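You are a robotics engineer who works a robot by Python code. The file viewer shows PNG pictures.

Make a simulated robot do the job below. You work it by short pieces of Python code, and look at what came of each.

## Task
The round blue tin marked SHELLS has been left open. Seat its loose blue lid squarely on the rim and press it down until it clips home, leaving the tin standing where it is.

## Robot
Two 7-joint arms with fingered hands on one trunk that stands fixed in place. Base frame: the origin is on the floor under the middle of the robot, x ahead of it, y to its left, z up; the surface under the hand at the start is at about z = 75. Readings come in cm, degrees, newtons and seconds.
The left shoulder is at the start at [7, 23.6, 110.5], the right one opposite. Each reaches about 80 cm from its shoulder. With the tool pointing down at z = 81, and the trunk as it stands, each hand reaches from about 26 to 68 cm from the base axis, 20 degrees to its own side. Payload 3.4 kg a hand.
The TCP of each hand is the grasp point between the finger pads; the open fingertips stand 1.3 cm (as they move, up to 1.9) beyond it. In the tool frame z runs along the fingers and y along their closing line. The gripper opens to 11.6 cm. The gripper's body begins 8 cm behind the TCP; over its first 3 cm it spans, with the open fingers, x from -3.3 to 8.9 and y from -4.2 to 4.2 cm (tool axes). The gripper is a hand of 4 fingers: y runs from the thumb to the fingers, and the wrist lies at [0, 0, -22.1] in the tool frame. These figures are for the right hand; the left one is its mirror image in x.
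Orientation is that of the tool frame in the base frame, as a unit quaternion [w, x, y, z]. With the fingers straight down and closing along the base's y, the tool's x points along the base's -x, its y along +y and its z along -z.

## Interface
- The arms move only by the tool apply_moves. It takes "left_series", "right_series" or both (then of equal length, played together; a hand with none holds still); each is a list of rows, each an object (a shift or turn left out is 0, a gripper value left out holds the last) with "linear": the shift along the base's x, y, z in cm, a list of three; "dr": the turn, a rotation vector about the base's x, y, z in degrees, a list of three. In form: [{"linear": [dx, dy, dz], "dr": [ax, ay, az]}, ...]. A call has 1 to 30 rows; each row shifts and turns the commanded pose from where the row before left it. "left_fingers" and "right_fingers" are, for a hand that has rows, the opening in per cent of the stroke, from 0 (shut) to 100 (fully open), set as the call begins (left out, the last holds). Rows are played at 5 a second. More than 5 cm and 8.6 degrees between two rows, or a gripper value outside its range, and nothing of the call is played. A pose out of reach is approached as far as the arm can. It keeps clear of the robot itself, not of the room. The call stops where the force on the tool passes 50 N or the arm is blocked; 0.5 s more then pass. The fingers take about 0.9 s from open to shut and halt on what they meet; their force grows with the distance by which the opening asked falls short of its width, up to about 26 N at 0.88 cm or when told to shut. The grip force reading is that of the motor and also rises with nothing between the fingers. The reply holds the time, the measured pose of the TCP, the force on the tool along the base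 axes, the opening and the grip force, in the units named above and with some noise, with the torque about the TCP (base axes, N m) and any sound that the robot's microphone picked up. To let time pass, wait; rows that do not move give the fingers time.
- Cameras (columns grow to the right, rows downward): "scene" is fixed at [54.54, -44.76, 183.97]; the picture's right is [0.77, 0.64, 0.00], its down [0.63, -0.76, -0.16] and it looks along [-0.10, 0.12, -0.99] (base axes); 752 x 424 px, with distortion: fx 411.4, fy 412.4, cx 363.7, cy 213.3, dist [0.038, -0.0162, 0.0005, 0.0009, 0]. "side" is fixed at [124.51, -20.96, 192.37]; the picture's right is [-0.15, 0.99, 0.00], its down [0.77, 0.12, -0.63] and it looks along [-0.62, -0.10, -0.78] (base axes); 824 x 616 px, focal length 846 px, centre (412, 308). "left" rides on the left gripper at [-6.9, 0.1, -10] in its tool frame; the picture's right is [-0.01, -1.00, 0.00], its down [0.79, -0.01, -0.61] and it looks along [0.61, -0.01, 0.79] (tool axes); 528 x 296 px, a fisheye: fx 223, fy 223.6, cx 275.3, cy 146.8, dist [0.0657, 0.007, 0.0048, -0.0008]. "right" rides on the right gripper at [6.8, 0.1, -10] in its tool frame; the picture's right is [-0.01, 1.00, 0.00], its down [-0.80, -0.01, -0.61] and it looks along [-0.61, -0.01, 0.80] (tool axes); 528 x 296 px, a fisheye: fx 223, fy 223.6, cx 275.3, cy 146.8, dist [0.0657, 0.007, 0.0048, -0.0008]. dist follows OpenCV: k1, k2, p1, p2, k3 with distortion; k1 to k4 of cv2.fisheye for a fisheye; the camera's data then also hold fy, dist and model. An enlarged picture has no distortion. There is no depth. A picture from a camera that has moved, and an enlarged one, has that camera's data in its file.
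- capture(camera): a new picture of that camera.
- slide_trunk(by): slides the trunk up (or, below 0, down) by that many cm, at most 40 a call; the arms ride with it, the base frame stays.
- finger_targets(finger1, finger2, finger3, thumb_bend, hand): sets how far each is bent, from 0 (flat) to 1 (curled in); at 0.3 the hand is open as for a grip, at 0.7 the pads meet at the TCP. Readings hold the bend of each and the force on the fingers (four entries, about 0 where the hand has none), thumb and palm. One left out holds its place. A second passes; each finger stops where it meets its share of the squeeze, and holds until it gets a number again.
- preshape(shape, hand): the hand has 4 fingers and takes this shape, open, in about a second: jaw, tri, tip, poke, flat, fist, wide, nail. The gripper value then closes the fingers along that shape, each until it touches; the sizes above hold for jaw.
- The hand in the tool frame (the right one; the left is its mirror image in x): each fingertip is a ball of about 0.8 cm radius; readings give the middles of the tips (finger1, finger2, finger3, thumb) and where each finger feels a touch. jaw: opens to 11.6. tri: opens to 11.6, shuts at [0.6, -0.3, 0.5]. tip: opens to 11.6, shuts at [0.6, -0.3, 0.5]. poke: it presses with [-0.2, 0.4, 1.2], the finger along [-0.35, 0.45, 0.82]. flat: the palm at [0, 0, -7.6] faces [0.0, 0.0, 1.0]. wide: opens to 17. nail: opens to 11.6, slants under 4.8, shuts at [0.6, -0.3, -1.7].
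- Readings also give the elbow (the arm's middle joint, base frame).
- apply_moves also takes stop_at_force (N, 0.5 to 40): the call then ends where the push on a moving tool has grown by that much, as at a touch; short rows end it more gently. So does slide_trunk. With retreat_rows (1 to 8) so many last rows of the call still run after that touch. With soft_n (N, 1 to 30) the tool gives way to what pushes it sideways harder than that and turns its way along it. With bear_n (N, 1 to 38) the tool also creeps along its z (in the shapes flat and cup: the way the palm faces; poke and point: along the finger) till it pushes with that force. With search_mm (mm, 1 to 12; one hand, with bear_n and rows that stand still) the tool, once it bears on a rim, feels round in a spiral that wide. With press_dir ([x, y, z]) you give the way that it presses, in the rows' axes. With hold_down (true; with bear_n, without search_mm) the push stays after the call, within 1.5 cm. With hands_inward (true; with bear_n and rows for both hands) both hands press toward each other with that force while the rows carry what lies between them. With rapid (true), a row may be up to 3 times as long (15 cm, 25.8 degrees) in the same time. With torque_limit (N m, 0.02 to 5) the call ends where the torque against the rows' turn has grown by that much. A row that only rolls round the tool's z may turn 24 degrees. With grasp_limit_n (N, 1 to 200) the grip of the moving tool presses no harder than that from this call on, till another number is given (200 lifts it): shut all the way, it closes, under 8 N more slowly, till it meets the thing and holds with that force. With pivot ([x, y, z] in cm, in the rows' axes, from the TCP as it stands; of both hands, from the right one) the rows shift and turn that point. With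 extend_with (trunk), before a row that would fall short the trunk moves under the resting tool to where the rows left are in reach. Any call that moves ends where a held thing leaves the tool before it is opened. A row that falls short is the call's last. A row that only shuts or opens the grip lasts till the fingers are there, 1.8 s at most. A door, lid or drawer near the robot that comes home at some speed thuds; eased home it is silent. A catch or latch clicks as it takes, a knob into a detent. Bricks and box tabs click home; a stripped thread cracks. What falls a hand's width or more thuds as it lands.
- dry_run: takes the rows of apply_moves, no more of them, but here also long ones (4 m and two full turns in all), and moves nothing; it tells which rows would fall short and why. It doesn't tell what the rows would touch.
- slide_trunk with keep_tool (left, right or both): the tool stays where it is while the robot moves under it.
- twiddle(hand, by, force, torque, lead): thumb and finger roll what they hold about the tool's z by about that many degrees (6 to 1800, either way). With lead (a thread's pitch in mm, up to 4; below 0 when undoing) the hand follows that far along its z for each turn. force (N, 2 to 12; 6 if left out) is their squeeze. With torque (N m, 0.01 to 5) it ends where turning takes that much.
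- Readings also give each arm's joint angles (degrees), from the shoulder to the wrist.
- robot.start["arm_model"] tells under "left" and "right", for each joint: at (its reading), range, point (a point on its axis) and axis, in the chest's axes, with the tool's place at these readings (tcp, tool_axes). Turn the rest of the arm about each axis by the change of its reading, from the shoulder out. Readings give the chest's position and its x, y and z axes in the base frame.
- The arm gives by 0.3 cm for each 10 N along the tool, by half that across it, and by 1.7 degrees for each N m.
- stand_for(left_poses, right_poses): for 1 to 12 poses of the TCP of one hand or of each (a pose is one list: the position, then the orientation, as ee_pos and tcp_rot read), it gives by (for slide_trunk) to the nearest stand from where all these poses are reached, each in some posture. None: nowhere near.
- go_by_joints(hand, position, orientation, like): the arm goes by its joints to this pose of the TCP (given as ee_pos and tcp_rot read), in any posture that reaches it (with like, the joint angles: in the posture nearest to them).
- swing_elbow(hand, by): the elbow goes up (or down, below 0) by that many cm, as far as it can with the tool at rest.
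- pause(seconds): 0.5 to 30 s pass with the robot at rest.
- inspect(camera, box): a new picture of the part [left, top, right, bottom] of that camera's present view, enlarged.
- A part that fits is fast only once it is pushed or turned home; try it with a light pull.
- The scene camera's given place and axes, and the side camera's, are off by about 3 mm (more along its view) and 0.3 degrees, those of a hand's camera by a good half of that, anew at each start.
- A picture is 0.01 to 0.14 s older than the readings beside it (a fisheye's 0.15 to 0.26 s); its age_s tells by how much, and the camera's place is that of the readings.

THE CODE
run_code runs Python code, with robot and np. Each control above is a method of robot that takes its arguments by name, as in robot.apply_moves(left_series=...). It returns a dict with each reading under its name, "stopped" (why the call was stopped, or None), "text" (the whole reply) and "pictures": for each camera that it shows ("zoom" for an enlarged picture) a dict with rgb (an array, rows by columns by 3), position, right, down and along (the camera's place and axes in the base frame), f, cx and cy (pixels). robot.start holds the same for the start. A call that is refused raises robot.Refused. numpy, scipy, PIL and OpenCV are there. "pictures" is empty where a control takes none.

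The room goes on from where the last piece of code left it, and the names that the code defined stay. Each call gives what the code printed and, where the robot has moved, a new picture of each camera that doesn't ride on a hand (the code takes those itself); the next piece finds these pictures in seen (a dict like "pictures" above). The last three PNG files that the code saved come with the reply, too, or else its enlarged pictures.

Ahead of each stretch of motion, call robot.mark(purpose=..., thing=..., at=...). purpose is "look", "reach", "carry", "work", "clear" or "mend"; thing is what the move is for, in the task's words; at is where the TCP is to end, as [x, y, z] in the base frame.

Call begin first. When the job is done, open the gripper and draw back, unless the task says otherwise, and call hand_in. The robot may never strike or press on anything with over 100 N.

Request:
begin()

```text
The code runs in /workdir/runs/start0.
time: 0.0
left_ee_pos: [49.02, -0.51, 118.59]
left_tcp_rot: [0.0, -0.001, 1.0, 0.0]
left_force: [-0.3, 1.0, -0.4]
left_moment: [0.02, -0.01, -0.02]
left_gripper_width: 11.58
left_grip_force: 0.0
left_shape: jaw
left_bend: [0.3, 0.3, 0.3, 0.3]
left_finger forces: [0.1, 0.0, 0.0, 0.0, 0.0, 0.0]
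left_fingertips: [[-1.93, 6.64, 0.53], [1.92, 6.64, 0.47], [1.9, -6.61, 0.52], [-1.83, -6.63, 0.57]]
left_joint angles: [127.3, -6.6, -93.8, 34.6, -60.8, 115.1, -43.3]
left_elbow: [28.39, 17.81, 126.39]
right_ee_pos: [38.51, -41.87, 107.02]
right_tcp_rot: [0.0, -0.001, 1.0, 0.001]
right_force: [-0.5, -0.8, 0.8]
right_moment: [0.01, 0.0, 0.02]
right_gripper_width: 11.58
right_grip_force: 0.1
right_shape: jaw
right_bend: [0.3, 0.3, 0.3, 0.3]
right_finger forces: [0.0, 0.0, 0.1, 0.0, 0.0, 0.0]
right_fingertips: [[1.84, 6.6, 0.54], [-1.96, 6.59, 0.55], [-1.87, -6.5, 0.48], [1.88, -6.65, 0.51]]
right_joint angles: [-0.4, 110.8, 20.2, 102.2, 115.2, -103.5, -71.1]
right_elbow: [9.54, -49.11, 120.95]
trunk travel left (down, up): [-61.1, 32.9]
chest position: [0.24, -0.22, 110.44]
chest axes: [[1.0, 0.0, -0.0024], [0.0, 1.0, 0.0017], [0.0024, -0.0017, 1.0]]
at 0 s; pictures: scene, side
```

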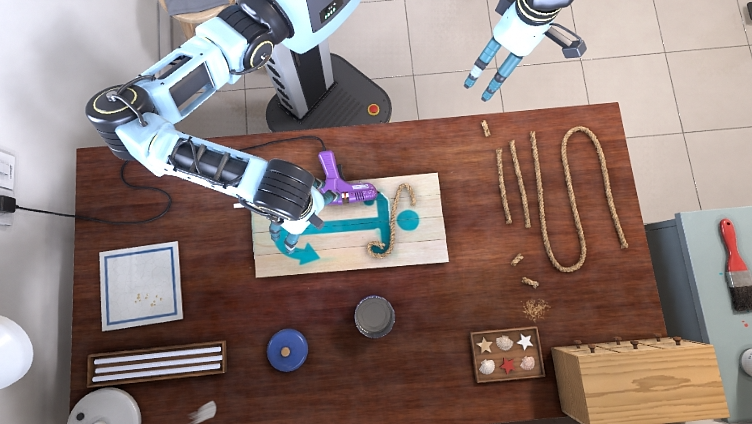

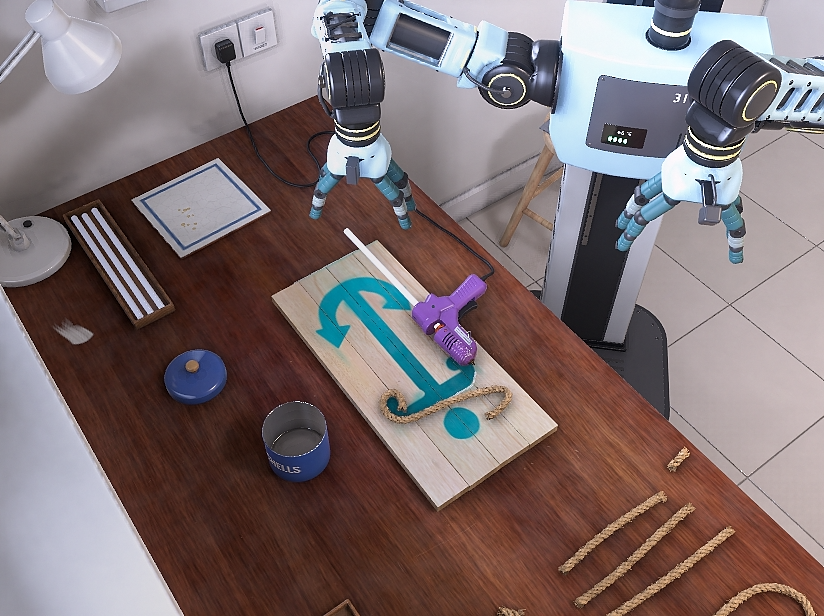

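```python
import numpy as np, cv2
from PIL import Image
print(robot.start.keys())
for k,v in robot.start['pictures'].items():
    print(k,{a:b for a,b in v.items() if a!='rgb'})
Z={}
Z['side_lid']=robot.inspect(camera='side',box=[146,330,246,420])['pictures']['zoom']
Z['side_tin']=robot.inspect(camera='side',box=[240,390,350,495])['pictures']['zoom']
Z['scene_lid']=robot.inspect(camera='scene',box=[252,315,322,385])['pictures']['zoom']
Z['scene_tin']=robot.inspect(camera='scene',box=[340,282,410,352])['pictures']['zoom']
for k,v in Z.items():
    print(k,v['rgb'].shape,{a:b for a,b in v.items() if a!='rgb'})
    Image.fromarray(v['rgb']).save(k+'.png')
print(robot.start['arm_model'])
```

```text
dict_keys(['stopped', 'text', 'time', 'left_ee_pos', 'left_tcp_rot', 'left_force', 'left_moment', 'left_gripper_width', 'left_grip_force', 'left_shape', 'left_bend', 'left_finger forces', 'left_fingertips', 'left_joint angles', 'left_elbow', 'right_ee_pos', 'right_tcp_rot', 'right_force', 'right_moment', 'right_gripper_width', 'right_grip_force', 'right_shape', 'right_bend', 'right_finger forces', 'right_fingertips', 'right_joint angles', 'right_elbow', 'trunk travel left (down, up)', 'chest position', 'chest axes', 'pictures', 'arm_model'])
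scene {'position': array([ 54.54, -44.76, 183.97]), 'right': array([0.7703, 0.6376, 0.    ]), 'down': array([ 0.6294, -0.7604, -0.1603]), 'along': array([-0.1022,  0.1235, -0.9871]), 'f': 411.4, 'cx': 363.7, 'cy': 213.3, 'fy': 412.4, 'dist': array([ 0.038 , -0.0162,  0.0005,  0.0009,  0.    ]), 'model': 'radial', 'age_s': 0.074}
right {'position': array([ 31.72, -41.84, 117.07]), 'right': array([0.0085, 1.    , 0.0014]), 'down': array([ 0.7959, -0.0077,  0.6053]), 'along': array([ 0.6053, -0.004 , -0.796 ]), 'f': 223.0, 'cx': 275.3, 'cy': 146.8, 'fy': 223.6, 'dist': array([ 0.0657,  0.007 ,  0.0048, -0.0008]), 'model': 'fisheye', 'age_s': 0.226}
left {'position': array([ 55.77,  -0.37, 128.53]), 'right': array([ 1.070e-02, -9.999e-01, -8.000e-04]), 'down': array([-0.7949, -0.0089,  0.6067]), 'along': array([-0.6067, -0.0059, -0.7949]), 'f': 223.0, 'cx': 275.3, 'cy': 146.8, 'fy': 223.6, 'dist': array([ 0.0657,  0.007 ,  0.0048, -0.0008]), 'model': 'fisheye', 'age_s': 0.23}
side {'position': array([124.51, -20.96, 192.37]), 'right': array([-0.1546,  0.988 ,  0.    ]), 'down': array([ 0.7685,  0.1202, -0.6284]), 'along': array([-0.6209, -0.0971, -0.7779]), 'f': 846.2, 'cx': 412.0, 'cy': 308.0, 'age_s': 0.076}
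side_lid (616, 824, 3) {'position': array([124.51, -20.96, 192.37]), 'right': array([-0.1546,  0.988 ,  0.    ]), 'down': array([ 0.7685,  0.1202, -0.6284]), 'along': array([-0.6209, -0.0971, -0.7779]), 'f': 5791.9, 'cx': 1890.4, 'cy': -150.6, 'age_s': 0.076}
side_tin (616, 824, 3) {'position': array([124.51, -20.96, 192.37]), 'right': array([-0.1546,  0.988 ,  0.    ]), 'down': array([ 0.7685,  0.1202, -0.6284]), 'along': array([-0.6209, -0.0971, -0.7779]), 'f': 4964.5, 'cx': 1098.4, 'cy': -481.1, 'age_s': 0.076}
scene_lid (421, 752, 3) {'position': array([ 54.54, -44.76, 183.97]), 'right': array([0.7703, 0.6376, 0.    ]), 'down': array([ 0.6294, -0.7604, -0.1603]), 'along': array([-0.1022,  0.1235, -0.9871]), 'f': 2502.4, 'cx': 840.4, 'cy': -614.4, 'age_s': 0.074}
scene_tin (421, 752, 3) {'position': array([ 54.54, -44.76, 183.97]), 'right': array([0.7703, 0.6376, 0.    ]), 'down': array([ 0.6294, -0.7604, -0.1603]), 'along': array([-0.1022,  0.1235, -0.9871]), 'f': 2496.6, 'cx': 307.7, 'cy': -415.3, 'age_s': 0.074}
{'left': {'at': [127.32, -6.58, -93.76, 34.65, -60.78, 115.09, -43.27], 'range': [[-66.0, 170.0], [-23.0, 147.0], [-147.0, 147.0], [2.0, 144.0], [-164.0, 164.0], [-115.0, 115.0], [-172.0, 172.0]], 'point': [[6.74, 17.11, 0.0], [6.74, 23.8, -0.02], [13.21, 22.87, 4.94], [28.16, 17.85, 16.17], [35.58, 13.62, 21.6], [48.38, 0.06, 30.46], [48.4, 0.04, 24.96]], 'axis': [[0.0, -1.0, 0.0017], [-0.6081, 0.0014, 0.7938], [-0.7886, 0.1136, -0.6043], [0.6128, 0.0637, -0.7877], [-0.6198, 0.6571, -0.429], [0.7271, 0.6866, 0.0013], [-0.0048, 0.0031, 1.0]], 'slides': [False, False, False, False, False, False, False], 'tcp': [48.48, -0.01, 8.32], 'tool_axes': [[-1.0, -0.0015, -0.0048], [-0.0015, 1.0, -0.0031], [0.0048, -0.0031, -1.0]]}, 'right': {'at': [-0.37, 110.84, 20.16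, 102.16, 115.15, -103.46, -71.08], 'range': [[-66.0, 170.0], [-23.0, 147.0], [-147.0, 147.0], [2.0, 144.0], [-164.0, 164.0], [-115.0, 115.0], [-172.0, 172.0]], 'point': [[6.74, -16.73, 0.05], [6.74, -23.42, 0.07], [6.75, -31.08, 3.0], [9.47, -48.61, 10.75], [18.97, -48.07, 14.23], [37.93, -41.53, 19.1], [37.95, -41.54, 13.6]], 'axis': [[0.0, -1.0, 0.0017], [-1.0, 0.0, 0.0041], [0.0015, -0.934, 0.3573], [-0.341, 0.3355, 0.8782], [0.9187, 0.317, 0.2357], [0.3254, -0.9456, 0.0036], [0.0039, -0.0024, -1.0]], 'slides': [False, False, False, False, False, False, False], 'tcp': [38.01, -41.58, -3.05], 'tool_axes': [[-1.0, -0.0012, -0.0039], [-0.0012, 1.0, -0.0024], [0.0039, -0.0024, -1.0]]}}
at 0 s; pictures: side_tin.png, scene_lid.png, scene_tin.png
```

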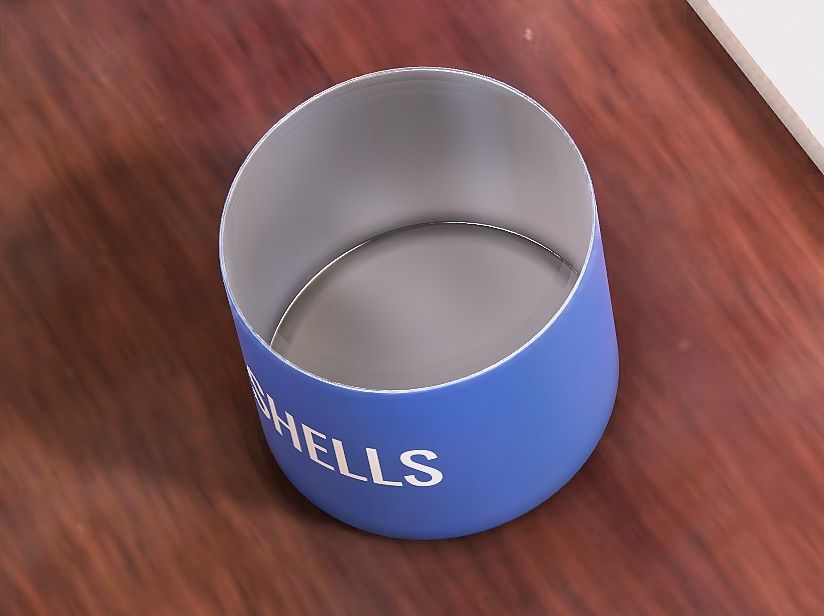

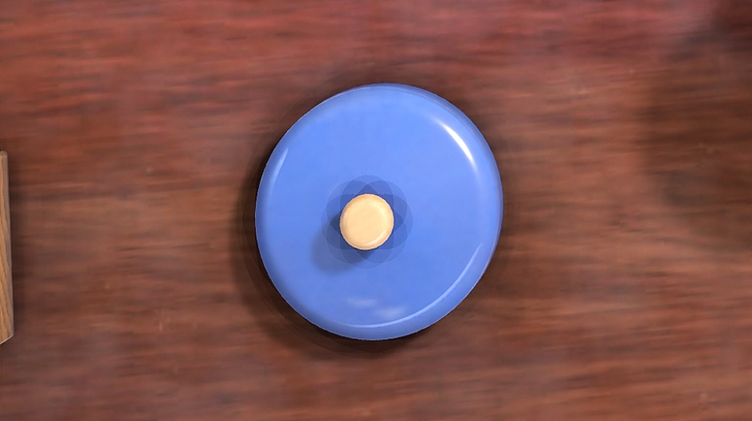

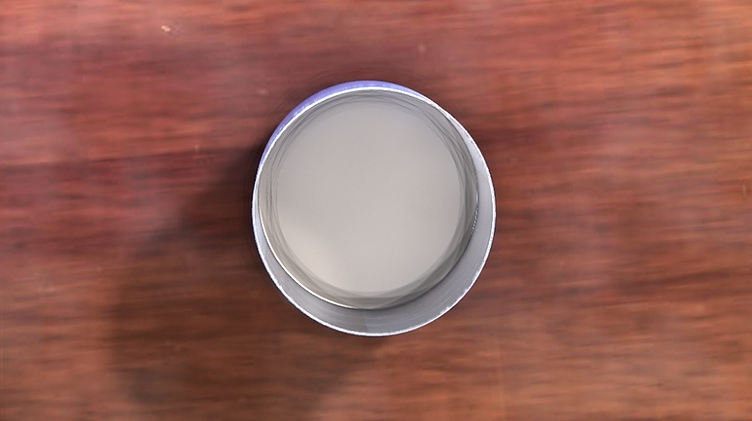

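View /workdir/runs/start0/side_lid.png

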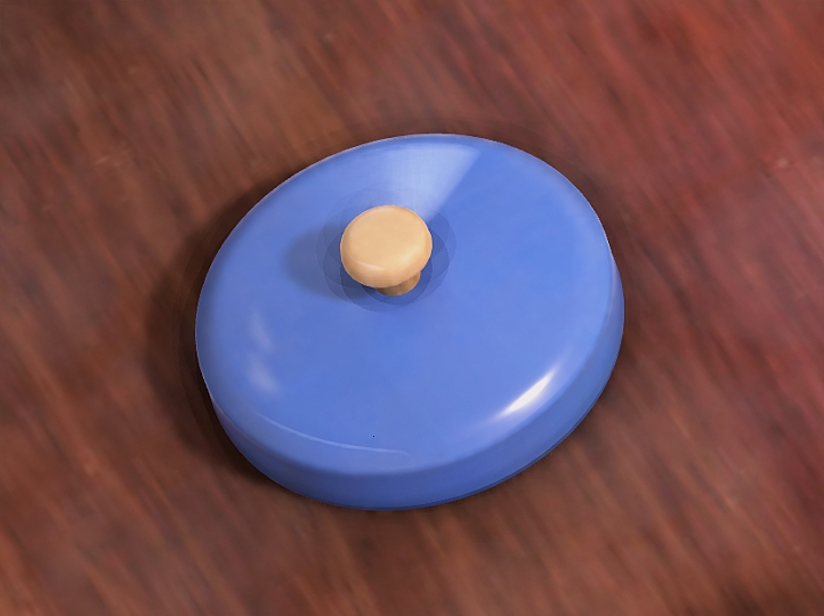

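```python
from scipy.optimize import least_squares
def ray(c,u,v):
    fy=c.get('fy',c['f'])
    x=(u-c['cx'])/c['f']; y=(v-c['cy'])/fy
    if c.get('model')=='fisheye':
        p=cv2.fisheye.undistortPoints(np.array([[[u,v]]],float),np.array([[c['f'],0,c['cx']],[0,fy,c['cy']],[0,0,1]]),np.array(c['dist'],float))[0,0]; x,y=p
    elif c.get('model')=='radial':
        p=cv2.undistortPoints(np.array([[[u,v]]],float),np.array([[c['f'],0,c['cx']],[0,fy,c['cy']],[0,0,1]]),np.array(c['dist'],float))[0,0]; x,y=p
    d=c['along']+x*c['right']+y*c['down']; return d/np.linalg.norm(d)
def onz(c,u,v,z):
    d=ray(c,u,v); return c['position']+d*(z-c['position'][2])/d[2]
def proj(c,P):
    P=np.atleast_2d(P)-c['position']
    X=np.stack([P@c['right'],P@c['down'],P@c['along']],1)
    fy=c.get('fy',c['f'])
    x=X[:,0]/X[:,2]; y=X[:,1]/X[:,2]
    if c.get('model')=='fisheye':
        r=np.hypot(X[:,0],X[:,1]); th=np.arctan2(r,X[:,2]); k=c['dist']
        td=th*(1+k[0]*th**2+k[1]*th**4+k[2]*th**6+k[3]*th**8); x=X[:,0]/r*td; y=X[:,1]/r*td
    elif c.get('model')=='radial':
        k=c['dist']; r2=x*x+y*y; g=1+k[0]*r2+k[1]*r2*r2
        x,y=x*g+2*k[2]*x*y+k[3]*(r2+2*x*x), y*g+k[2]*(r2+2*y*y)+2*k[3]*x*y
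    return np.stack([c['cx']+c['f']*x,c['cy']+fy*y],1)
def tri(obs):
    A=np.zeros((3,3));b=np.zeros(3)
    for c,u,v in obs:
        d=ray(c,u,v);M=np.eye(3)-np.outer(d,d);A+=M;b+=M@c['position']
    p=np.linalg.solve(A,b)
    return p,[np.linalg.norm(np.cross(p-c['position'],ray(c,u,v))) for c,u,v in obs]
def circ2(P):
    P=np.array(P)[:,:2]
    s=np.linalg.lstsq(np.c_[2*P,np.ones(len(P))],(P**2).sum(1),rcond=None)[0]
    r=np.sqrt(s[2]+s[0]**2+s[1]**2)
    return s[:2],r,np.std(np.linalg.norm(P-s[:2],axis=1))
rim_side=[(220,243),(230,190),(260,141),(320,92),(420,67),(500,82),(560,125),(590,180),(597,220),(581,282),(540,332),(470,377),(390,392),(330,384),(270,350),(235,305)]
rim_scene=[(252,213),(262,163),(300,112),(370,87),(430,100),(475,144),(495,210),(480,268),(440,315),(374,336),(310,318),(268,272)]
for z in [80,82,83,84,85,86]:
    print(z,circ2([onz(Z['side_tin'],*p,z) for p in rim_side]),circ2([onz(Z['scene_tin'],*p,z) for p in rim_scene]))
print('knob',tri([(Z['side_lid'],386,243),(Z['scene_lid'],366.5,222)]))
bot=[(280,470),(320,510),(370,533),(430,540),(500,526),(560,488),(600,440),(618,385)]
for z in [74,75,76]:
    print('bot',z,circ2([onz(Z['side_tin'],*p,z) for p in bot]))
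lb=[(225,440),(260,477),(320,503),(380,510),(450,502),(520,472),(580,420),(615,362),(624,310)]
for z in [74,75,76]:
    print('lid bot',z,circ2([onz(Z['side_lid'],*p,z) for p in lb]))
lt=[(196,325),(210,268),(250,210),(320,160),(380,140),(440,133),(520,150),(575,185),(605,230)]
for z in [76,77,78]:
    print('lid top',z,circ2([onz(Z['side_lid'],*p,z) for p in lt]))
ls=[(256,215),(270,160),(310,110),(380,84),(440,97),(485,142),(502,205),(488,262),(440,320),(370,340),(310,322),(270,275)]
for z in [75,76,77]:
    print('lid scene',z,circ2([onz(Z['scene_lid'],*p,z) for p in ls]))
```

```text
80 (array([ 61.03033253, -49.12412141]), np.float64(4.883145590122021), np.float64(0.02413999863297991)) (array([ 62.20413666, -49.84471131]), np.float64(4.913215958157326), np.float64(0.024891184568601486))
82 (array([ 62.16016554, -48.62284667]), np.float64(4.796233681425407), np.float64(0.023710346614950063)) (array([ 62.05670688, -49.74690018]), np.float64(4.818703772754565), np.float64(0.024412369822644005))
83 (array([ 62.72508204, -48.3722093 ]), np.float64(4.7527777270771105), np.float64(0.02349552060593763)) (array([ 61.982992  , -49.69799462]), np.float64(4.771447680053398), np.float64(0.02417296244966359))
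84 (array([ 63.28999854, -48.12157193]), np.float64(4.7093217727287096), np.float64(0.023280694596921506)) (array([ 61.90927711, -49.64908906]), np.float64(4.7241915873517675), np.float64(0.02393355507668475))
85 (array([ 63.85491505, -47.87093456]), np.float64(4.665865818380396), np.float64(0.02306586858790617)) (array([ 61.83556223, -49.6001835 ]), np.float64(4.676935494651119), np.float64(0.023694147703705842))
86 (array([ 64.41983155, -47.62029718]), np.float64(4.6224098640321225), np.float64(0.022851042578891374)) (array([ 61.76184734, -49.55127794]), np.float64(4.62967940194937), np.float64(0.023454740330728755))
knob (array([ 50.52758581, -69.95613386,  77.38205208]), [np.float64(0.55934008260353), np.float64(0.5593400826035424)])
bot 74 (array([ 62.06874876, -48.69852707]), np.float64(4.857464386178557), np.float64(0.009936067526537718))
bot 75 (array([ 62.59625785, -48.4641896 ]), np.float64(4.816428106831483), np.float64(0.009852126768521676))
bot 76 (array([ 63.12376694, -48.22985212]), np.float64(4.775391827486037), np.float64(0.009768186010504488))
lid bot 74 (array([ 50.78936974, -69.27437982]), np.float64(5.133399884393859), np.float64(0.01683928898272946))
lid bot 75 (array([ 51.412168  , -68.86621576]), np.float64(5.090032478088572), np.float64(0.016697029212663174))
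lid bot 76 (array([ 52.03496626, -68.4580517 ]), np.float64(5.046665071783668), np.float64(0.01655476944259632))
lid top 76 (array([ 51.10878007, -68.97842886]), np.float64(5.003075270259141), np.float64(0.015183916988838132))
lid top 77 (array([ 51.73953731, -68.56579306]), np.float64(4.960082443325509), np.float64(0.015053437337823371))
lid top 78 (array([ 52.37029455, -68.15315725]), np.float64(4.917089616391779), np.float64(0.01492295768680549))
lid scene 75 (array([ 50.70147571, -70.41324702]), np.float64(5.143238736241239), np.float64(0.05214598811186824))
lid scene 76 (array([ 50.73670123, -70.17783134]), np.float64(5.096040069303168), np.float64(0.05166745284425554))
lid scene 77 (array([ 50.77192674, -69.94241565]), np.float64(5.0488414023654435), np.float64(0.051188917576640444))
at 0 s; pictures: none, as the robot has not moved
```

```python
R0=robot.capture(camera='right')['pictures']['right']
Image.fromarray(R0['rgb']).resize((1056,592),Image.LANCZOS).save('r0.png')
Z['side_rh']=robot.inspect(camera='side',box=[285,120,435,240])['pictures']['zoom']
Image.fromarray(Z['side_rh']['rgb']).save('side_rh.png')
Z['side_lh']=robot.inspect(camera='side',box=[595,150,765,280])['pictures']['zoom']
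Image.fromarray(Z['side_lh']['rgb']).save('side_lh.png')
print(proj(R0,[[62.2,-49.1,82],[51,-69.6,77]]))
```

```text
[[241.65922181 161.57026327]
 [147.71873923 106.57215632]]
at 0 s; pictures: r0.png, side_rh.png, side_lh.png
```

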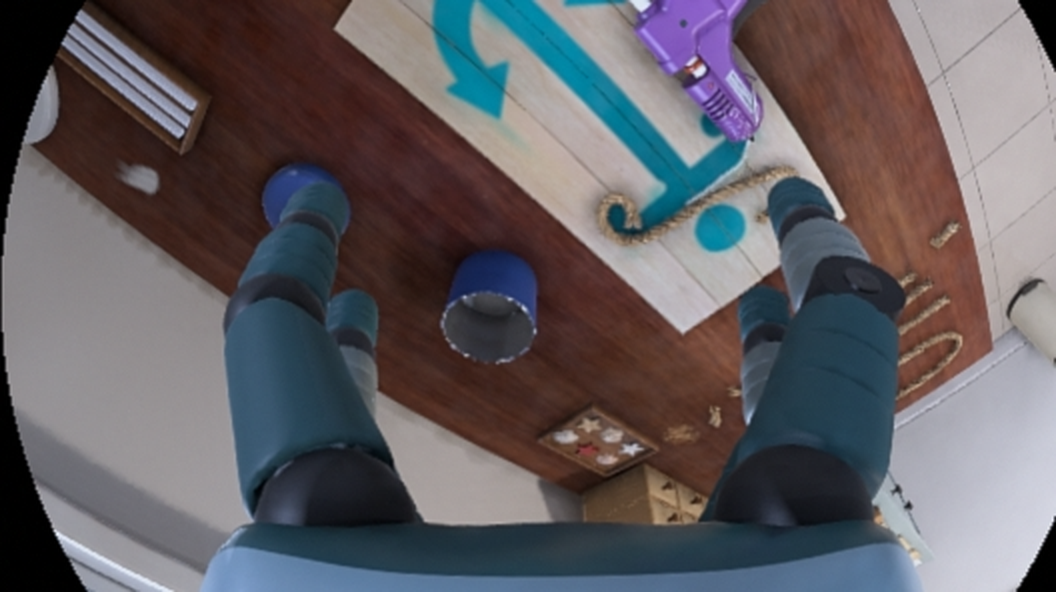

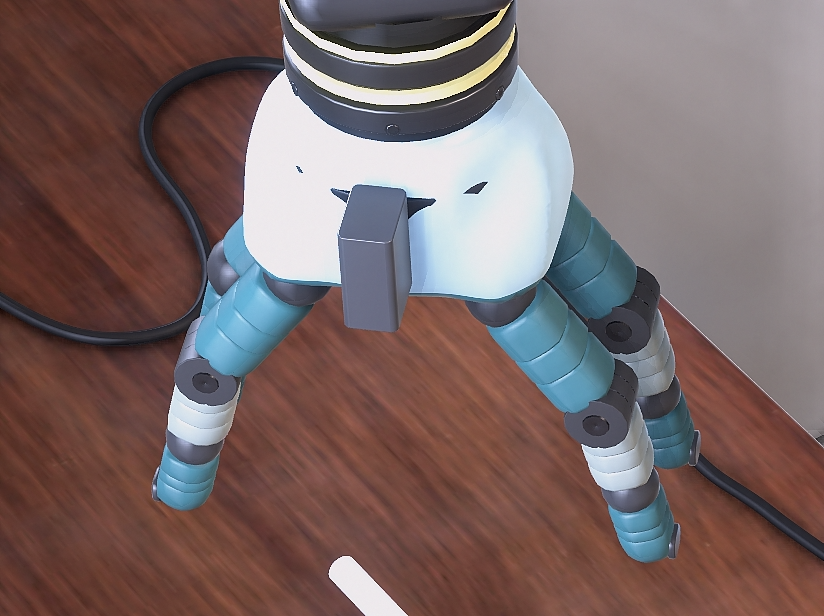

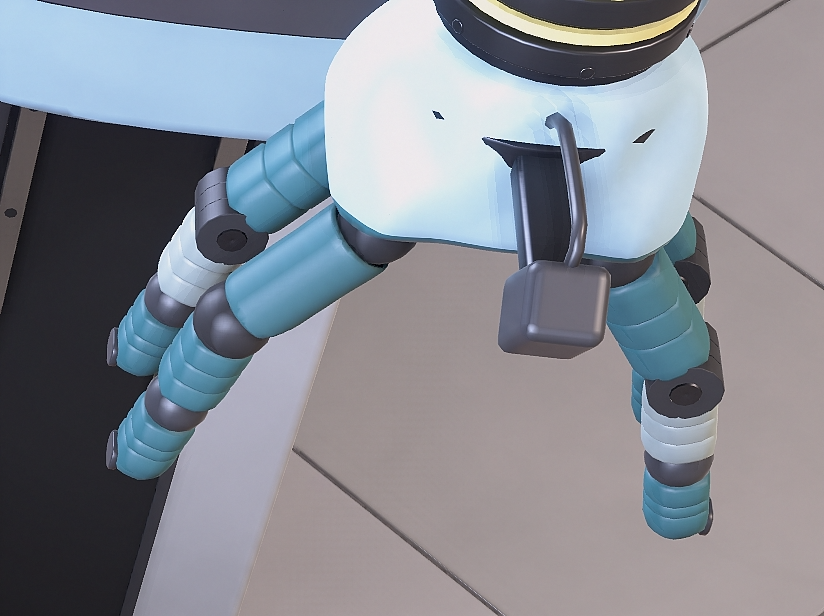

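```python
Z['r_tin']=robot.inspect(camera='right',box=[205,117,285,189])['pictures']['zoom']
Image.fromarray(Z['r_tin']['rgb']).save('r_tin.png')
print({a:b for a,b in Z['r_tin'].items() if a!='rgb'},Z['r_tin']['rgb'].shape)
from scipy.spatial.transform import Rotation as Rot
def Rq(q): return Rot.from_quat([q[1],q[2],q[3],q[0]])
def qR(R):
    q=R.as_quat(); return [q[3],q[0],q[1],q[2]]
down=Rq([0,0,1,0])
for yaw in [0,-20,-45,-60,-90,30]:
    q=qR(Rot.from_euler('z',yaw,degrees=True)*down)
    r=robot.stand_for(right_poses=[[51,-69.6,76.4]+q,[51,-69.6,90]+q,[62.2,-49.1,90]+q,[62.2,-49.1,82]+q])
    print(yaw,r['text'])
# draw fingertips on fixed views
def draw(c,P,name,r=3):
    im=c['rgb'].copy()
    for u,v in proj(c,P): cv2.circle(im,(int(round(u)),int(round(v))),r,(255,0,0),1)
    Image.fromarray(im).save(name)
s=robot.start
tips=np.array(s['right_ee_pos'])+Rq(s['right_tcp_rot']).apply(s['right_fingertips'])
print(proj(Z['side_rh'],tips))
tipsl=np.array(s['left_ee_pos'])+Rq(s['left_tcp_rot']).apply(s['left_fingertips'])
print(proj(Z['side_lh'],tipsl))
```

```text
{'position': array([ 31.72, -41.84, 117.07]), 'right': array([0.0085, 1.    , 0.0014]), 'down': array([ 0.7959, -0.0077,  0.6053]), 'along': array([ 0.6053, -0.004 , -0.796 ]), 'f': 1423.1, 'cx': 465.2, 'cy': 222.3, 'age_s': 0.226} (528, 528, 3)
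0 by: None
-20 by: None
-45 by: None
-60 by: None
-90 by: None
30 by: None
[[659.12473244 424.66396509]
 [637.4561759  519.69543449]
 [176.48571403 465.45728945]
 [200.92839431 374.07603801]]
[[658.57409668 486.77859554]
 [646.95347161 376.2692848 ]
 [125.67857648 322.35416841]
 [124.47050646 426.4791733 ]]
at 0 s; pictures: scene, side, r_tin.png
```

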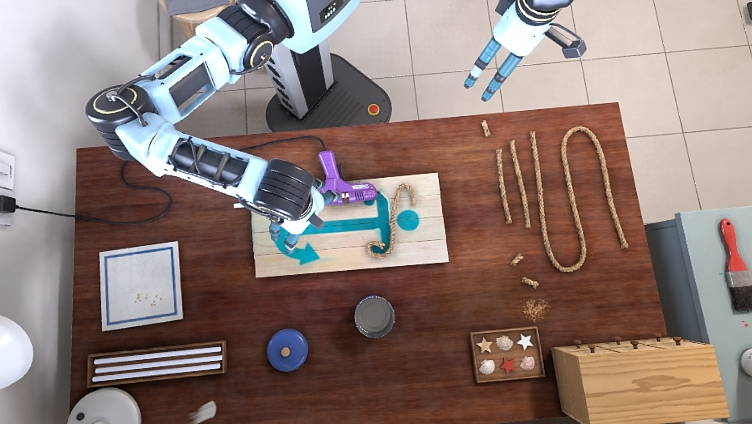

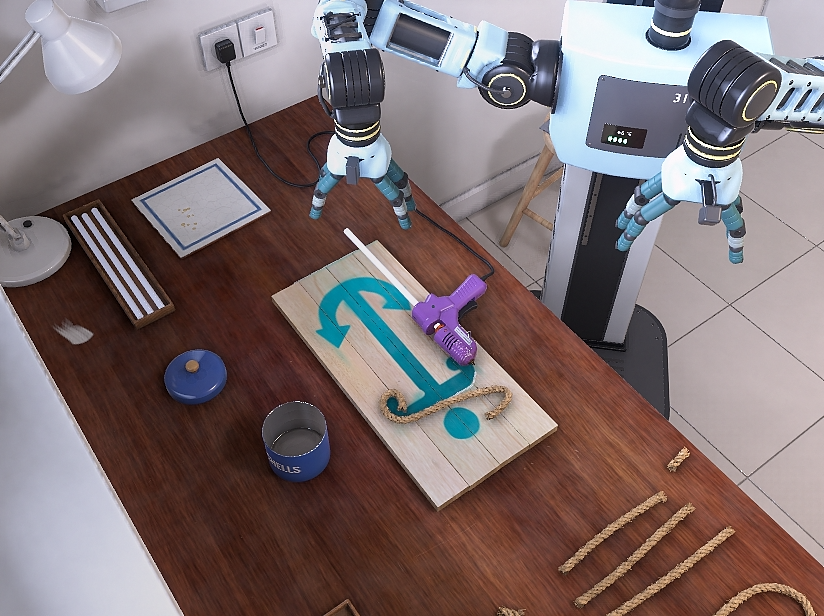

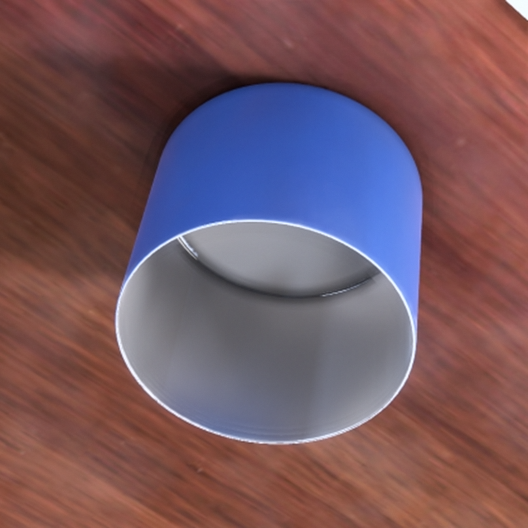

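```python
rim_r=[(116,320),(126,278),(160,245),(210,224),(255,220),(320,232),(375,264),(405,300),(416,342),(404,385),(365,420),(320,438),(270,444),(210,431),(160,402),(126,360)]
for z in [82,82.5,83,83.5]:
    print(z,circ2([onz(Z['r_tin'],*p,z) for p in rim_r]))
botr=[(170,140),(200,106),(240,87),(280,82),(330,90),(380,118),(410,152),(422,190)]
for z in [74.5,75,75.5]:
    print('bot',z,circ2([onz(Z['r_tin'],*p,z) for p in botr]))
S=robot.start['pictures']
print('lamp',tri([(S['side'],80,55),(S['scene'],0,352)]))
print('back edge',onz(S['side'],0,285,75),onz(S['side'],180,616,75),onz(S['scene'],300,420,75))
print('lid axis in side zoom',proj(Z['side_lid'],[[51.41,-68.87,z] for z in [75,76,77,78,78.5]]))
def ori(yaw,tilt):
    return Rot.from_euler('z',yaw,degrees=True)*Rot.from_euler('y',-tilt,degrees=True)*down
def rows_to(p0,R0_,p1,R1,n):
    dr=(R1*R0_.inv()).as_rotvec(degrees=True)
    return [{'linear':list((np.array(p1)-p0)/n),'dr':list(dr/n)} for _ in range(n)]
p0=np.array(s['right_ee_pos']);Rc=Rq(s['right_tcp_rot'])
for tilt in [20,23,25,28]:
    Rt=ori(-45,tilt)
    rows=rows_to(p0,Rc,[50.9,-69.6,86],Rt,8)+[{'linear':[0,0,-4]}]*2+[{'linear':[0,0,4]}]*3+[{'linear':[11.2/5,20.4/5,0]}]*5+[{'linear':[0,0,-3]}]*2
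    print(tilt,Rt.apply([0,0,1]).round(2),robot.dry_run(right_series=rows)['text'])
```

```text
82 (array([ 63.13796089, -48.61756772]), np.float64(4.912615617475605), np.float64(0.03756880830501658))
82.5 (array([ 62.69002874, -48.52093859]), np.float64(4.842575474654605), np.float64(0.03703318229553675))
83 (array([ 62.24209659, -48.42430945]), np.float64(4.77253533183233), np.float64(0.036497556286054965))
83.5 (array([ 61.79416444, -48.32768031]), np.float64(4.70249518901201), np.float64(0.03596193027657407))
bot 74.5 (array([ 62.72429986, -48.49952645]), np.float64(4.840574632925288), np.float64(0.023080285396607753))
bot 75 (array([ 62.36014318, -48.42130791]), np.float64(4.7837203384353995), np.float64(0.022809199122273843))
bot 75.5 (array([ 61.9959865 , -48.34308937]), np.float64(4.7268660439444545), np.float64(0.022538112847945997))
lamp (array([ 14.59622434, -93.21322527, 110.23622904]), [np.float64(0.1818977877040221), np.float64(0.1818977877040494)])
back edge [  37.11482201 -110.65237522   75.        ] [ 89.67123492 -58.76400196  75.        ] [ 63.92976825 -80.7170996   75.        ]
lid axis in side zoom [[413.80903306 333.72523996]
 [405.63738521 310.51252804]
 [397.37478809 287.04146198]
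 [389.01971484 263.30770448]
 [384.80701314 251.3409344 ]]
20 [ 0.24 -0.24 -0.94] right hand would fall short: row 9, 10 (row 9: joint 1 at its end (1 is at the shoulder); short by 1.8 cm and 0.0 degrees; another posture of the arm reaches the last pose; with extend_with the robot looks for a place from which the rows are in reach)
right fingertips at the last pose, as now bent (base frame): [[65.5, -43.4, 83.0], [68.0, -45.9, 84.3], [58.7, -55.3, 84.3], [56.2, -52.7, 83.0]]
23 [ 0.28 -0.28 -0.92] right hand would fall short: row 10 (row 10: joint 1 at its end (1 is at the shoulder); short by 3.6 cm and 0.0 degrees; another posture of the arm reaches the last pose; with extend_with the robot looks for a place from which the rows are in reach)
right fingertips at the last pose, as now bent (base frame): [[65.6, -43.4, 82.9], [68.0, -45.9, 84.4], [58.7, -55.2, 84.4], [56.2, -52.8, 82.9]]
25 [ 0.3  -0.3  -0.91] right hand would fall short: row 10 (row 10: joint 1 at its end (1 is at the shoulder); short by 2.5 cm and 0.0 degrees; another posture of the arm reaches the last pose; with extend_with the robot looks for a place from which the rows are in reach)
right fingertips at the last pose, as now bent (base frame): [[65.6, -43.5, 82.9], [68.0, -45.9, 84.5], [58.7, -55.2, 84.5], [56.3, -52.8, 82.9]]
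28 [ 0.33 -0.33 -0.88] right hand would fall short: row 10 (row 10: joint 1 at its end (1 is at the shoulder); short by 1.2 cm and 0.0 degrees; another posture of the arm reaches the last pose; with extend_with the robot looks for a place from which the rows are in reach)
right fingertips at the last pose, as now bent (base frame): [[65.6, -43.5, 82.8], [68.0, -45.9, 84.6], [58.7, -55.2, 84.6], [56.3, -52.8, 82.8]]
at 0 s; pictures: scene, side
```

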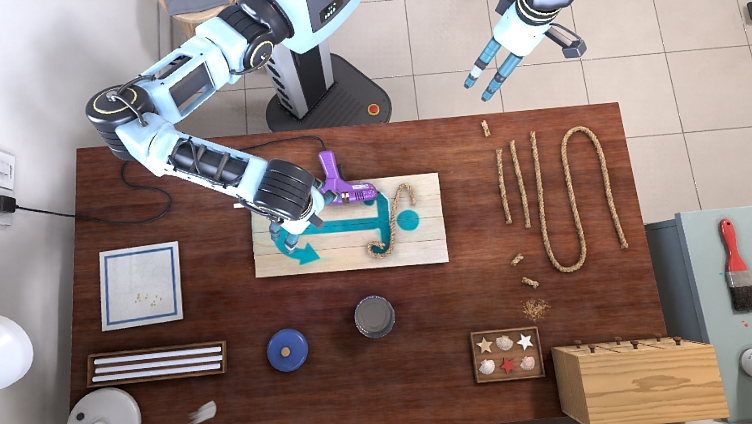

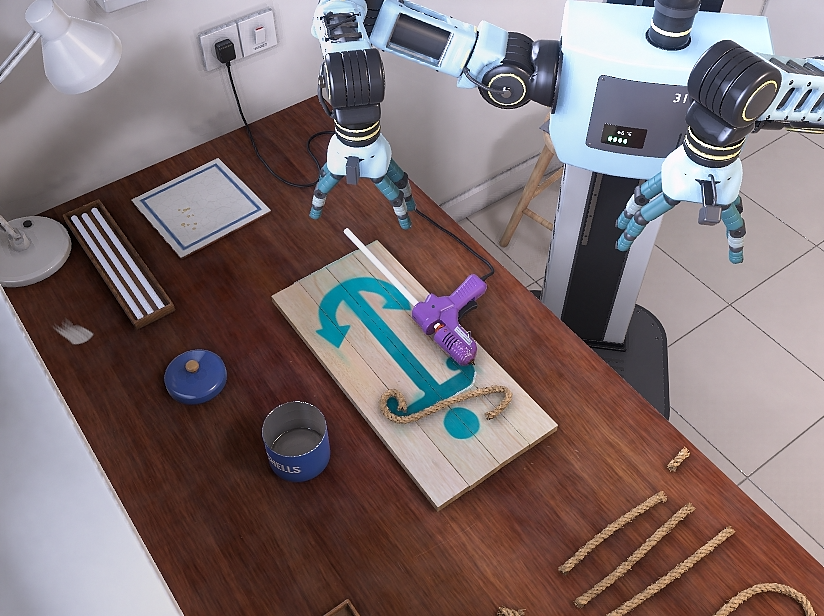

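```python
M=robot.start['arm_model']['right']
chest=np.array(s['chest position']);CA=np.array(s['chest axes']).T
def fk(q,dz=0):
    R=np.eye(3);t=np.zeros(3);pts=[]
    for i in range(7):
        a=np.array(M['axis'][i]);p=np.array(M['point'][i])
        pts.append(R@p+t)
        Ri=Rot.from_rotvec(a/np.linalg.norm(a)*np.radians(q[i]-M['at'][i])).as_matrix()
        t=t+R@(p-Ri@p);R=R@Ri
    P=R@np.array(M['tcp'])+t;A=R@np.array(M['tool_axes']).T
    c=chest+[0,0,dz]
    return CA@P+c,Rot.from_matrix(CA@A),[CA@x+c for x in pts]
print(fk(M['at'])[0])
lo,hi=np.array(M['range']).T
def ik(P,R,q0,dz=0,w=0.002):
    def f(q):
        p,r,_=fk(q,dz)
        return np.r_[p-P,(r*R.inv()).as_rotvec(degrees=True)*0.5,w*(q-q0)]
    r=least_squares(f,np.clip(q0,lo+1.1,hi-1.1),bounds=(lo+1,hi-1))
    return r.x,np.linalg.norm(r.fun[:6])
np.set_printoptions(precision=2,suppress=True)
for dz,q0 in [(0,[90,50,-80,35,0,-50,0]),(0,[90,50,-80,35,160,-50,0]),(0,[90,50,-80,35,-160,50,0]),(0,[90,50,-80,35,160,50,0]),(-12,[-55,135,85,35,160,-60,-70]),(-16,[-55,135,85,35,160,-60,-70]),(-20,[-55,135,85,35,160,-60,-70])]:
    for tilt in [20,25]:
        q=np.array(q0,float)
        out=[]
        for P in [[50.9,-69.4,78],[62.2,-48.8,90],[62.2,-48.8,84]]:
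            q,e=ik(np.array(P),ori(-45,tilt),q,dz)
            out.append((q.round(0),round(e,2),fk(q,dz)[2][3].round(0)))
        print(dz,tilt);[print('   ',o) for o in out]
```

```text
[ 38.24268  -41.794815 107.22809 ]
0 20
    (array([ 58.,  59., -51.,  32.,  68., -63., -75.]), np.float64(0.0), array([ 21., -46., 104.]))
    (array([ 73.,  48., -56.,  56.,  54., -87., -43.]), np.float64(0.0), array([ 27., -42., 106.]))
    (array([ 67.,  47., -57.,  54.,  54., -80., -42.]), np.float64(0.0), array([ 26., -42., 104.]))
0 25
    (array([ 58.,  68., -65.,  45.,  75., -55., -65.]), np.float64(0.0), array([ 18., -48., 105.]))
    (array([ 77.,  53., -68.,  64.,  58., -82., -36.]), np.float64(0.0), array([ 25., -44., 107.]))
    (array([ 71.,  52., -69.,  62.,  57., -74., -34.]), np.float64(0.0), array([ 25., -44., 105.]))
0 20
    (array([  83.,   61., -115.,   32.,  110.,  -52.,  -75.]), np.float64(0.0), array([ 22., -46., 107.]))
    (array([ 105.,   49., -119.,   56.,   92.,  -69.,  -37.]), np.float64(0.0), array([ 27., -43., 114.]))
    (array([  98.,   48., -120.,   54.,   92.,  -62.,  -36.]), np.float64(0.0), array([ 27., -42., 112.]))
0 25
    (array([  85.,   68., -114.,   45.,   98.,  -46.,  -64.]), np.float64(0.0), array([ 20., -48., 108.]))
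    (array([ 104.,   53., -116.,   64.,   83.,  -67.,  -31.]), np.float64(0.0), array([ 25., -44., 114.]))
    (array([  98.,   51., -117.,   62.,   82.,  -60.,  -28.]), np.float64(0.0), array([ 26., -43., 112.]))
0 20
    (array([  58.,   59.,  -50.,   32., -113.,   63.,  105.]), np.float64(0.0), array([ 21., -46., 104.]))
    (array([  73.,   48.,  -55.,   56., -127.,   87.,  137.]), np.float64(0.0), array([ 27., -42., 106.]))
    (array([  67.,   47.,  -56.,   54., -127.,   80.,  138.]), np.float64(0.0), array([ 26., -42., 104.]))
0 25
    (array([  57.,   67.,  -63.,   45., -106.,   55.,  115.]), np.float64(0.0), array([ 18., -48., 104.]))
    (array([  76.,   53.,  -66.,   64., -123.,   82.,  143.]), np.float64(0.0), array([ 25., -44., 107.]))
    (array([  70.,   52.,  -67.,   62., -124.,   75.,  146.]), np.float64(0.0), array([ 25., -44., 105.]))
0 20
    (array([ 56.,  35.,  43.,  32., 163.,  73.,  83.]), np.float64(0.0), array([ 26., -41., 100.]))
    (array([ 63.,   9.,  29.,  56., 151.,  95., 102.]), np.float64(0.0), array([ 32., -29., 100.]))
    (array([ 57.,   8.,  31.,  54., 153.,  88., 103.]), np.float64(0.0), array([ 31., -29.,  98.]))
0 25
    (array([ 49.,  29.,  48.,  45., 163.,  72.,  81.]), np.float64(0.0), array([ 26., -39.,  97.]))
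    (array([ 59.,   5.,  31.,  64., 148.,  92., 100.]), np.float64(0.0), array([ 31., -27.,  99.]))
    (array([ 54.,   4.,  33.,  62., 150.,  85., 101.]), np.float64(0.0), array([ 30., -27.,  96.]))
-12 20
    (array([-65., 116.,  41.,  43., 110., -62., -71.]), np.float64(0.0), array([ 20., -47., 102.]))
    (array([-57., 140.,  43.,  48., 110., -76., -46.]), np.float64(0.0), array([ 27., -40., 109.]))
    (array([-60., 137.,  42.,  54., 108., -69., -42.]), np.float64(0.0), array([ 27., -41., 107.]))
-12 25
    (array([-62., 109.,  45.,  54.,  97., -58., -63.]), np.float64(0.0), array([ 17., -49., 102.]))
    (array([-56., 134.,  49.,  58.,  98., -74., -39.]), np.float64(0.0), array([ 25., -42., 109.]))
    (array([-60., 132.,  47.,  63.,  96., -67., -34.]), np.float64(0.0), array([ 25., -42., 107.]))
-16 20
    (array([-60., 116.,  42.,  41., 108., -67., -72.]), np.float64(0.0), array([ 20., -47., 100.]))
    (array([-56., 143.,  45.,  41., 111., -81., -50.]), np.float64(0.0), array([ 27., -39., 106.]))
    (array([-58., 138.,  44.,  51., 109., -74., -44.]), np.float64(0.0), array([ 27., -40., 104.]))
-16 25
    (array([-56., 109.,  46.,  53.,  95., -64., -64.]), np.float64(0.0), array([ 17., -49.,  99.]))
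    (array([-54., 137.,  51.,  52.,  99., -79., -42.]), np.float64(0.0), array([ 25., -41., 106.]))
    (array([-57., 133.,  49.,  60.,  97., -72., -37.]), np.float64(0.0), array([ 25., -42., 104.]))
-20 20
    (array([-56., 119.,  42.,  38., 108., -72., -74.]), np.float64(0.0), array([ 21., -47.,  97.]))
    (array([-62., 146.,  67.,  28.,  95., -91., -55.]), np.float64(0.02), array([ 29., -37., 101.]))
    (array([-64., 137.,  66.,  45.,  94., -85., -46.]), np.float64(0.0), array([ 27., -40.,  99.]))
-20 25
    (array([-51., 111.,  45.,  51.,  95., -69., -66.]), np.float64(0.0), array([ 17., -48.,  96.]))
    (array([-53., 141.,  51.,  44., 102., -83., -47.]), np.float64(0.0), array([ 26., -39., 103.]))
    (array([-54., 136.,  49.,  55.,  99., -76., -40.]), np.float64(0.0), array([ 25., -41., 101.]))
at 0 s; pictures: none, as the robot has not moved
```

```python
YAW,TILT=-45,22
Rg=ori(YAW,TILT)
Ppre=np.array([50.9,-69.2,78])-Rg.apply([0,0,1])*0+[0,0,9]
for q0 in ([70,60,-60,40,70,-65,-70],[80,62,-85,40,85,-60,-70],[60,62,-45,40,65,-70,-70]):
    q1,e=ik(Ppre,Rg,np.array(q0,float))
    print(q1,e)
    for a in np.linspace(0,1,7):
        q=np.array(M['at'])*(1-a)+q1*a
        p,r,pts=fk(q)
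        print('  ',p,r.apply([0,0,1]),pts[3],pts[5])
```

```text
[ 68.12  69.81 -60.7   47.9   70.54 -70.92 -67.68] 0.0004473792070464067
   [ 38.24 -41.79 107.23] [ 0. -0. -1.] [  9.74 -48.85 121.08] [ 38.22 -41.78 129.38]
   [ 40.67 -49.22 105.39] [ 0.15  0.05 -0.99] [  8.44 -50.09 117.81] [ 37.42 -50.42 127.27]
   [ 42.35 -55.88 101.73] [ 0.25  0.06 -0.97] [  8.43 -50.82 114.38] [ 36.92 -57.2  123.17]
   [ 43.91 -60.99  96.86] [ 0.29  0.03 -0.96] [  9.67 -50.99 111.25] [ 37.42 -61.66 118.03]
   [ 45.8  -64.5   91.92] [ 0.3  -0.03 -0.95] [ 11.98 -50.63 108.84] [ 39.14 -63.83 113.04]
   [ 48.14 -66.96  88.22] [ 0.28 -0.13 -0.95] [ 15.03 -49.76 107.48] [ 41.85 -64.16 109.28]
   [ 50.9 -69.2  87. ] [ 0.26 -0.26 -0.93] [ 18.43 -48.44 107.35] [ 45.04 -63.34 107.54]
[ 82.94  71.31 -85.63  47.91  81.26 -66.41 -66.46] 0.00045827203730445707
   [ 38.24 -41.79 107.23] [ 0. -0. -1.] [  9.74 -48.85 121.08] [ 38.22 -41.78 129.38]
   [ 40.28 -49.13 104.57] [ 0.13  0.08 -0.99] [  8.16 -50.12 117.78] [ 37.38 -50.96 126.46]
   [ 41.84 -55.31 100.  ] [ 0.22  0.11 -0.97] [  8.09 -50.84 114.3 ] [ 36.91 -57.82 121.44]
   [ 43.55 -59.74  94.44] [ 0.27  0.1  -0.96] [  9.47 -51.01 111.26] [ 37.6  -61.91 115.67]
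   [ 45.69 -62.8   89.39] [ 0.28  0.04 -0.96] [ 11.97 -50.65 109.19] [ 39.55 -63.59 110.65]
   [ 48.22 -65.57  86.42] [ 0.27 -0.08 -0.96] [ 15.13 -49.82 108.47] [ 42.26 -63.72 107.67]
   [ 50.9 -69.2  87. ] [ 0.26 -0.26 -0.93] [ 18.38 -48.63 109.25] [ 45.04 -63.34 107.54]
[ 60.15  67.64 -45.6   47.9   63.13 -73.92 -69.02] 0.00031976066423509123
   [ 38.24 -41.79 107.23] [ 0. -0. -1.] [  9.74 -48.85 121.08] [ 38.22 -41.78 129.38]
   [ 40.91 -49.3  105.89] [ 0.16  0.04 -0.99] [  8.6  -50.11 117.72] [ 37.4  -50.14 127.75]
   [ 42.68 -56.21 102.76] [ 0.26  0.03 -0.96] [  8.66 -50.82 114.22] [ 36.86 -56.88 124.12]
   [ 44.19 -61.66  98.26] [ 0.31 -0.01 -0.95] [  9.89 -50.98 110.98] [ 37.27 -61.5  119.3 ]
   [ 45.94 -65.38  93.35] [ 0.32 -0.07 -0.95] [ 12.15 -50.56 108.36] [ 38.91 -63.92 114.3 ]
   [ 48.17 -67.68  89.23] [ 0.3  -0.15 -0.94] [ 15.17 -49.61 106.65] [ 41.63 -64.36 110.13]
   [ 50.9 -69.2  87. ] [ 0.26 -0.26 -0.93] [ 18.64 -48.15 106.06] [ 45.04 -63.34 107.54]
at 0 s; pictures: none, as the robot has not moved
```

```python
pin=np.array([0.6,-0.3,0.5])
knob=np.array([51.0,-69.1,77.8])
Pg=knob-Rg.apply(pin)
Ppre=Pg+[0,0,7]
robot.mark(purpose='reach',thing='blue lid',at=[float(x) for x in Pg])
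r=robot.preshape(shape='tip',hand='right')
print(r['text'])
q1,e=ik(Ppre,Rg,np.array([70,65,-62,45,72,-68,-68.]))
r=robot.go_by_joints(hand='right',position=[float(x) for x in Ppre],orientation=[float(x) for x in qR(Rg)],like=[float(x) for x in q1])
print(Ppre,r['text'])
R1=robot.capture(camera='right')['pictures']['right']
Image.fromarray(R1['rgb']).resize((1056,592),Image.LANCZOS).save('r1.png')
```

```text
time: 0.9
left_ee_pos: [49.07, -0.5, 118.56]
left_tcp_rot: [-0.001, -0.001, 1.0, 0.001]
left_force: [0.1, 0.1, 0.1]
left_moment: [-0.02, -0.03, 0.04]
left_gripper_width: 11.58
left_grip_force: 0.1
left_shape: jaw
left_bend: [0.3, 0.3, 0.3, 0.3]
left_finger forces: [0.0, 0.0, 0.0, 0.0, 0.1, 0.0]
left_fingertips: [[-1.93, 6.64, 0.53], [1.92, 6.64, 0.47], [1.9, -6.61, 0.52], [-1.83, -6.63, 0.57]]
left_joint angles: [127.3, -6.8, -93.8, 34.2, -60.9, 115.2, -43.5]
left_elbow: [28.58, 17.51, 126.65]
right_ee_pos: [38.51, -41.82, 107.03]
right_tcp_rot: [-0.001, -0.001, 1.0, 0.001]
right_force: [0.0, 0.0, 0.8]
right_moment: [0.0, 0.0, -0.01]
right_gripper_width: 11.58
right_grip_force: 0.2
right_shape: tip
right_bend: [0.3, 0.3, 0.3, 0.3]
right_finger forces: [0.0, 0.0, 0.0, 0.0, 0.1, 0.1]
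right_fingertips: [[1.84, 6.6, 0.54], [-1.96, 6.59, 0.55], [-1.87, -6.5, 0.48], [1.88, -6.65, 0.51]]
right_joint angles: [-0.5, 110.9, 20.2, 102.1, 115.3, -103.4, -71.1]
right_elbow: [9.54, -49.11, 120.95]
trunk travel left (down, up): [-61.1, 32.9]
chest position: [0.24, -0.22, 110.44]
chest axes: [[1.0, 0.0, -0.0024], [0.0, 1.0, 0.0017], [0.0024, -0.0017, 1.0]]
[ 51.47 -69.15  85.49] time: 4.3
left_ee_pos: [49.06, -0.52, 118.58]
left_tcp_rot: [-0.001, -0.001, 1.0, 0.001]
left_force: [0.1, -0.5, 0.2]
left_moment: [-0.02, -0.02, -0.01]
left_gripper_width: 11.58
left_grip_force: 0.0
left_shape: jaw
left_bend: [0.3, 0.3, 0.3, 0.3]
left_finger forces: [0.0, 0.0, 0.1, 0.0, 0.1, 0.1]
left_fingertips: [[-1.93, 6.64, 0.53], [1.92, 6.64, 0.47], [1.9, -6.61, 0.52], [-1.83, -6.63, 0.57]]
left_joint angles: [127.3, -6.4, -93.8, 34.9, -60.7, 115.1, -43.2]
left_elbow: [28.44, 17.69, 126.74]
right_ee_pos: [51.51, -69.08, 85.4]
right_tcp_rot: [0.175, 0.375, 0.908, -0.072]
right_force: [0.3, 0.8, -0.7]
right_moment: [-0.02, 0.0, -0.02]
right_gripper_width: 11.58
right_grip_force: 0.1
right_shape: tip
right_bend: [0.3, 0.3, 0.3, 0.3]
right_finger forces: [0.0, 0.1, 0.0, 0.0, 0.0, 0.1]
right_fingertips: [[1.84, 6.6, 0.54], [-1.96, 6.59, 0.55], [-1.87, -6.5, 0.48], [1.88, -6.65, 0.51]]
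right_joint angles: [66.5, 68.7, -60.2, 46.9, 70.5, -69.4, -67.6]
right_elbow: [18.81, -48.35, 106.95]
trunk travel left (down, up): [-61.1, 32.9]
chest position: [0.29, -0.27, 110.49]
chest axes: [[1.0, 0.0, -0.0028], [0.0, 1.0, 0.0022], [0.0028, -0.0022, 1.0]]
at 4 s; pictures: scene, side, r1.png
```

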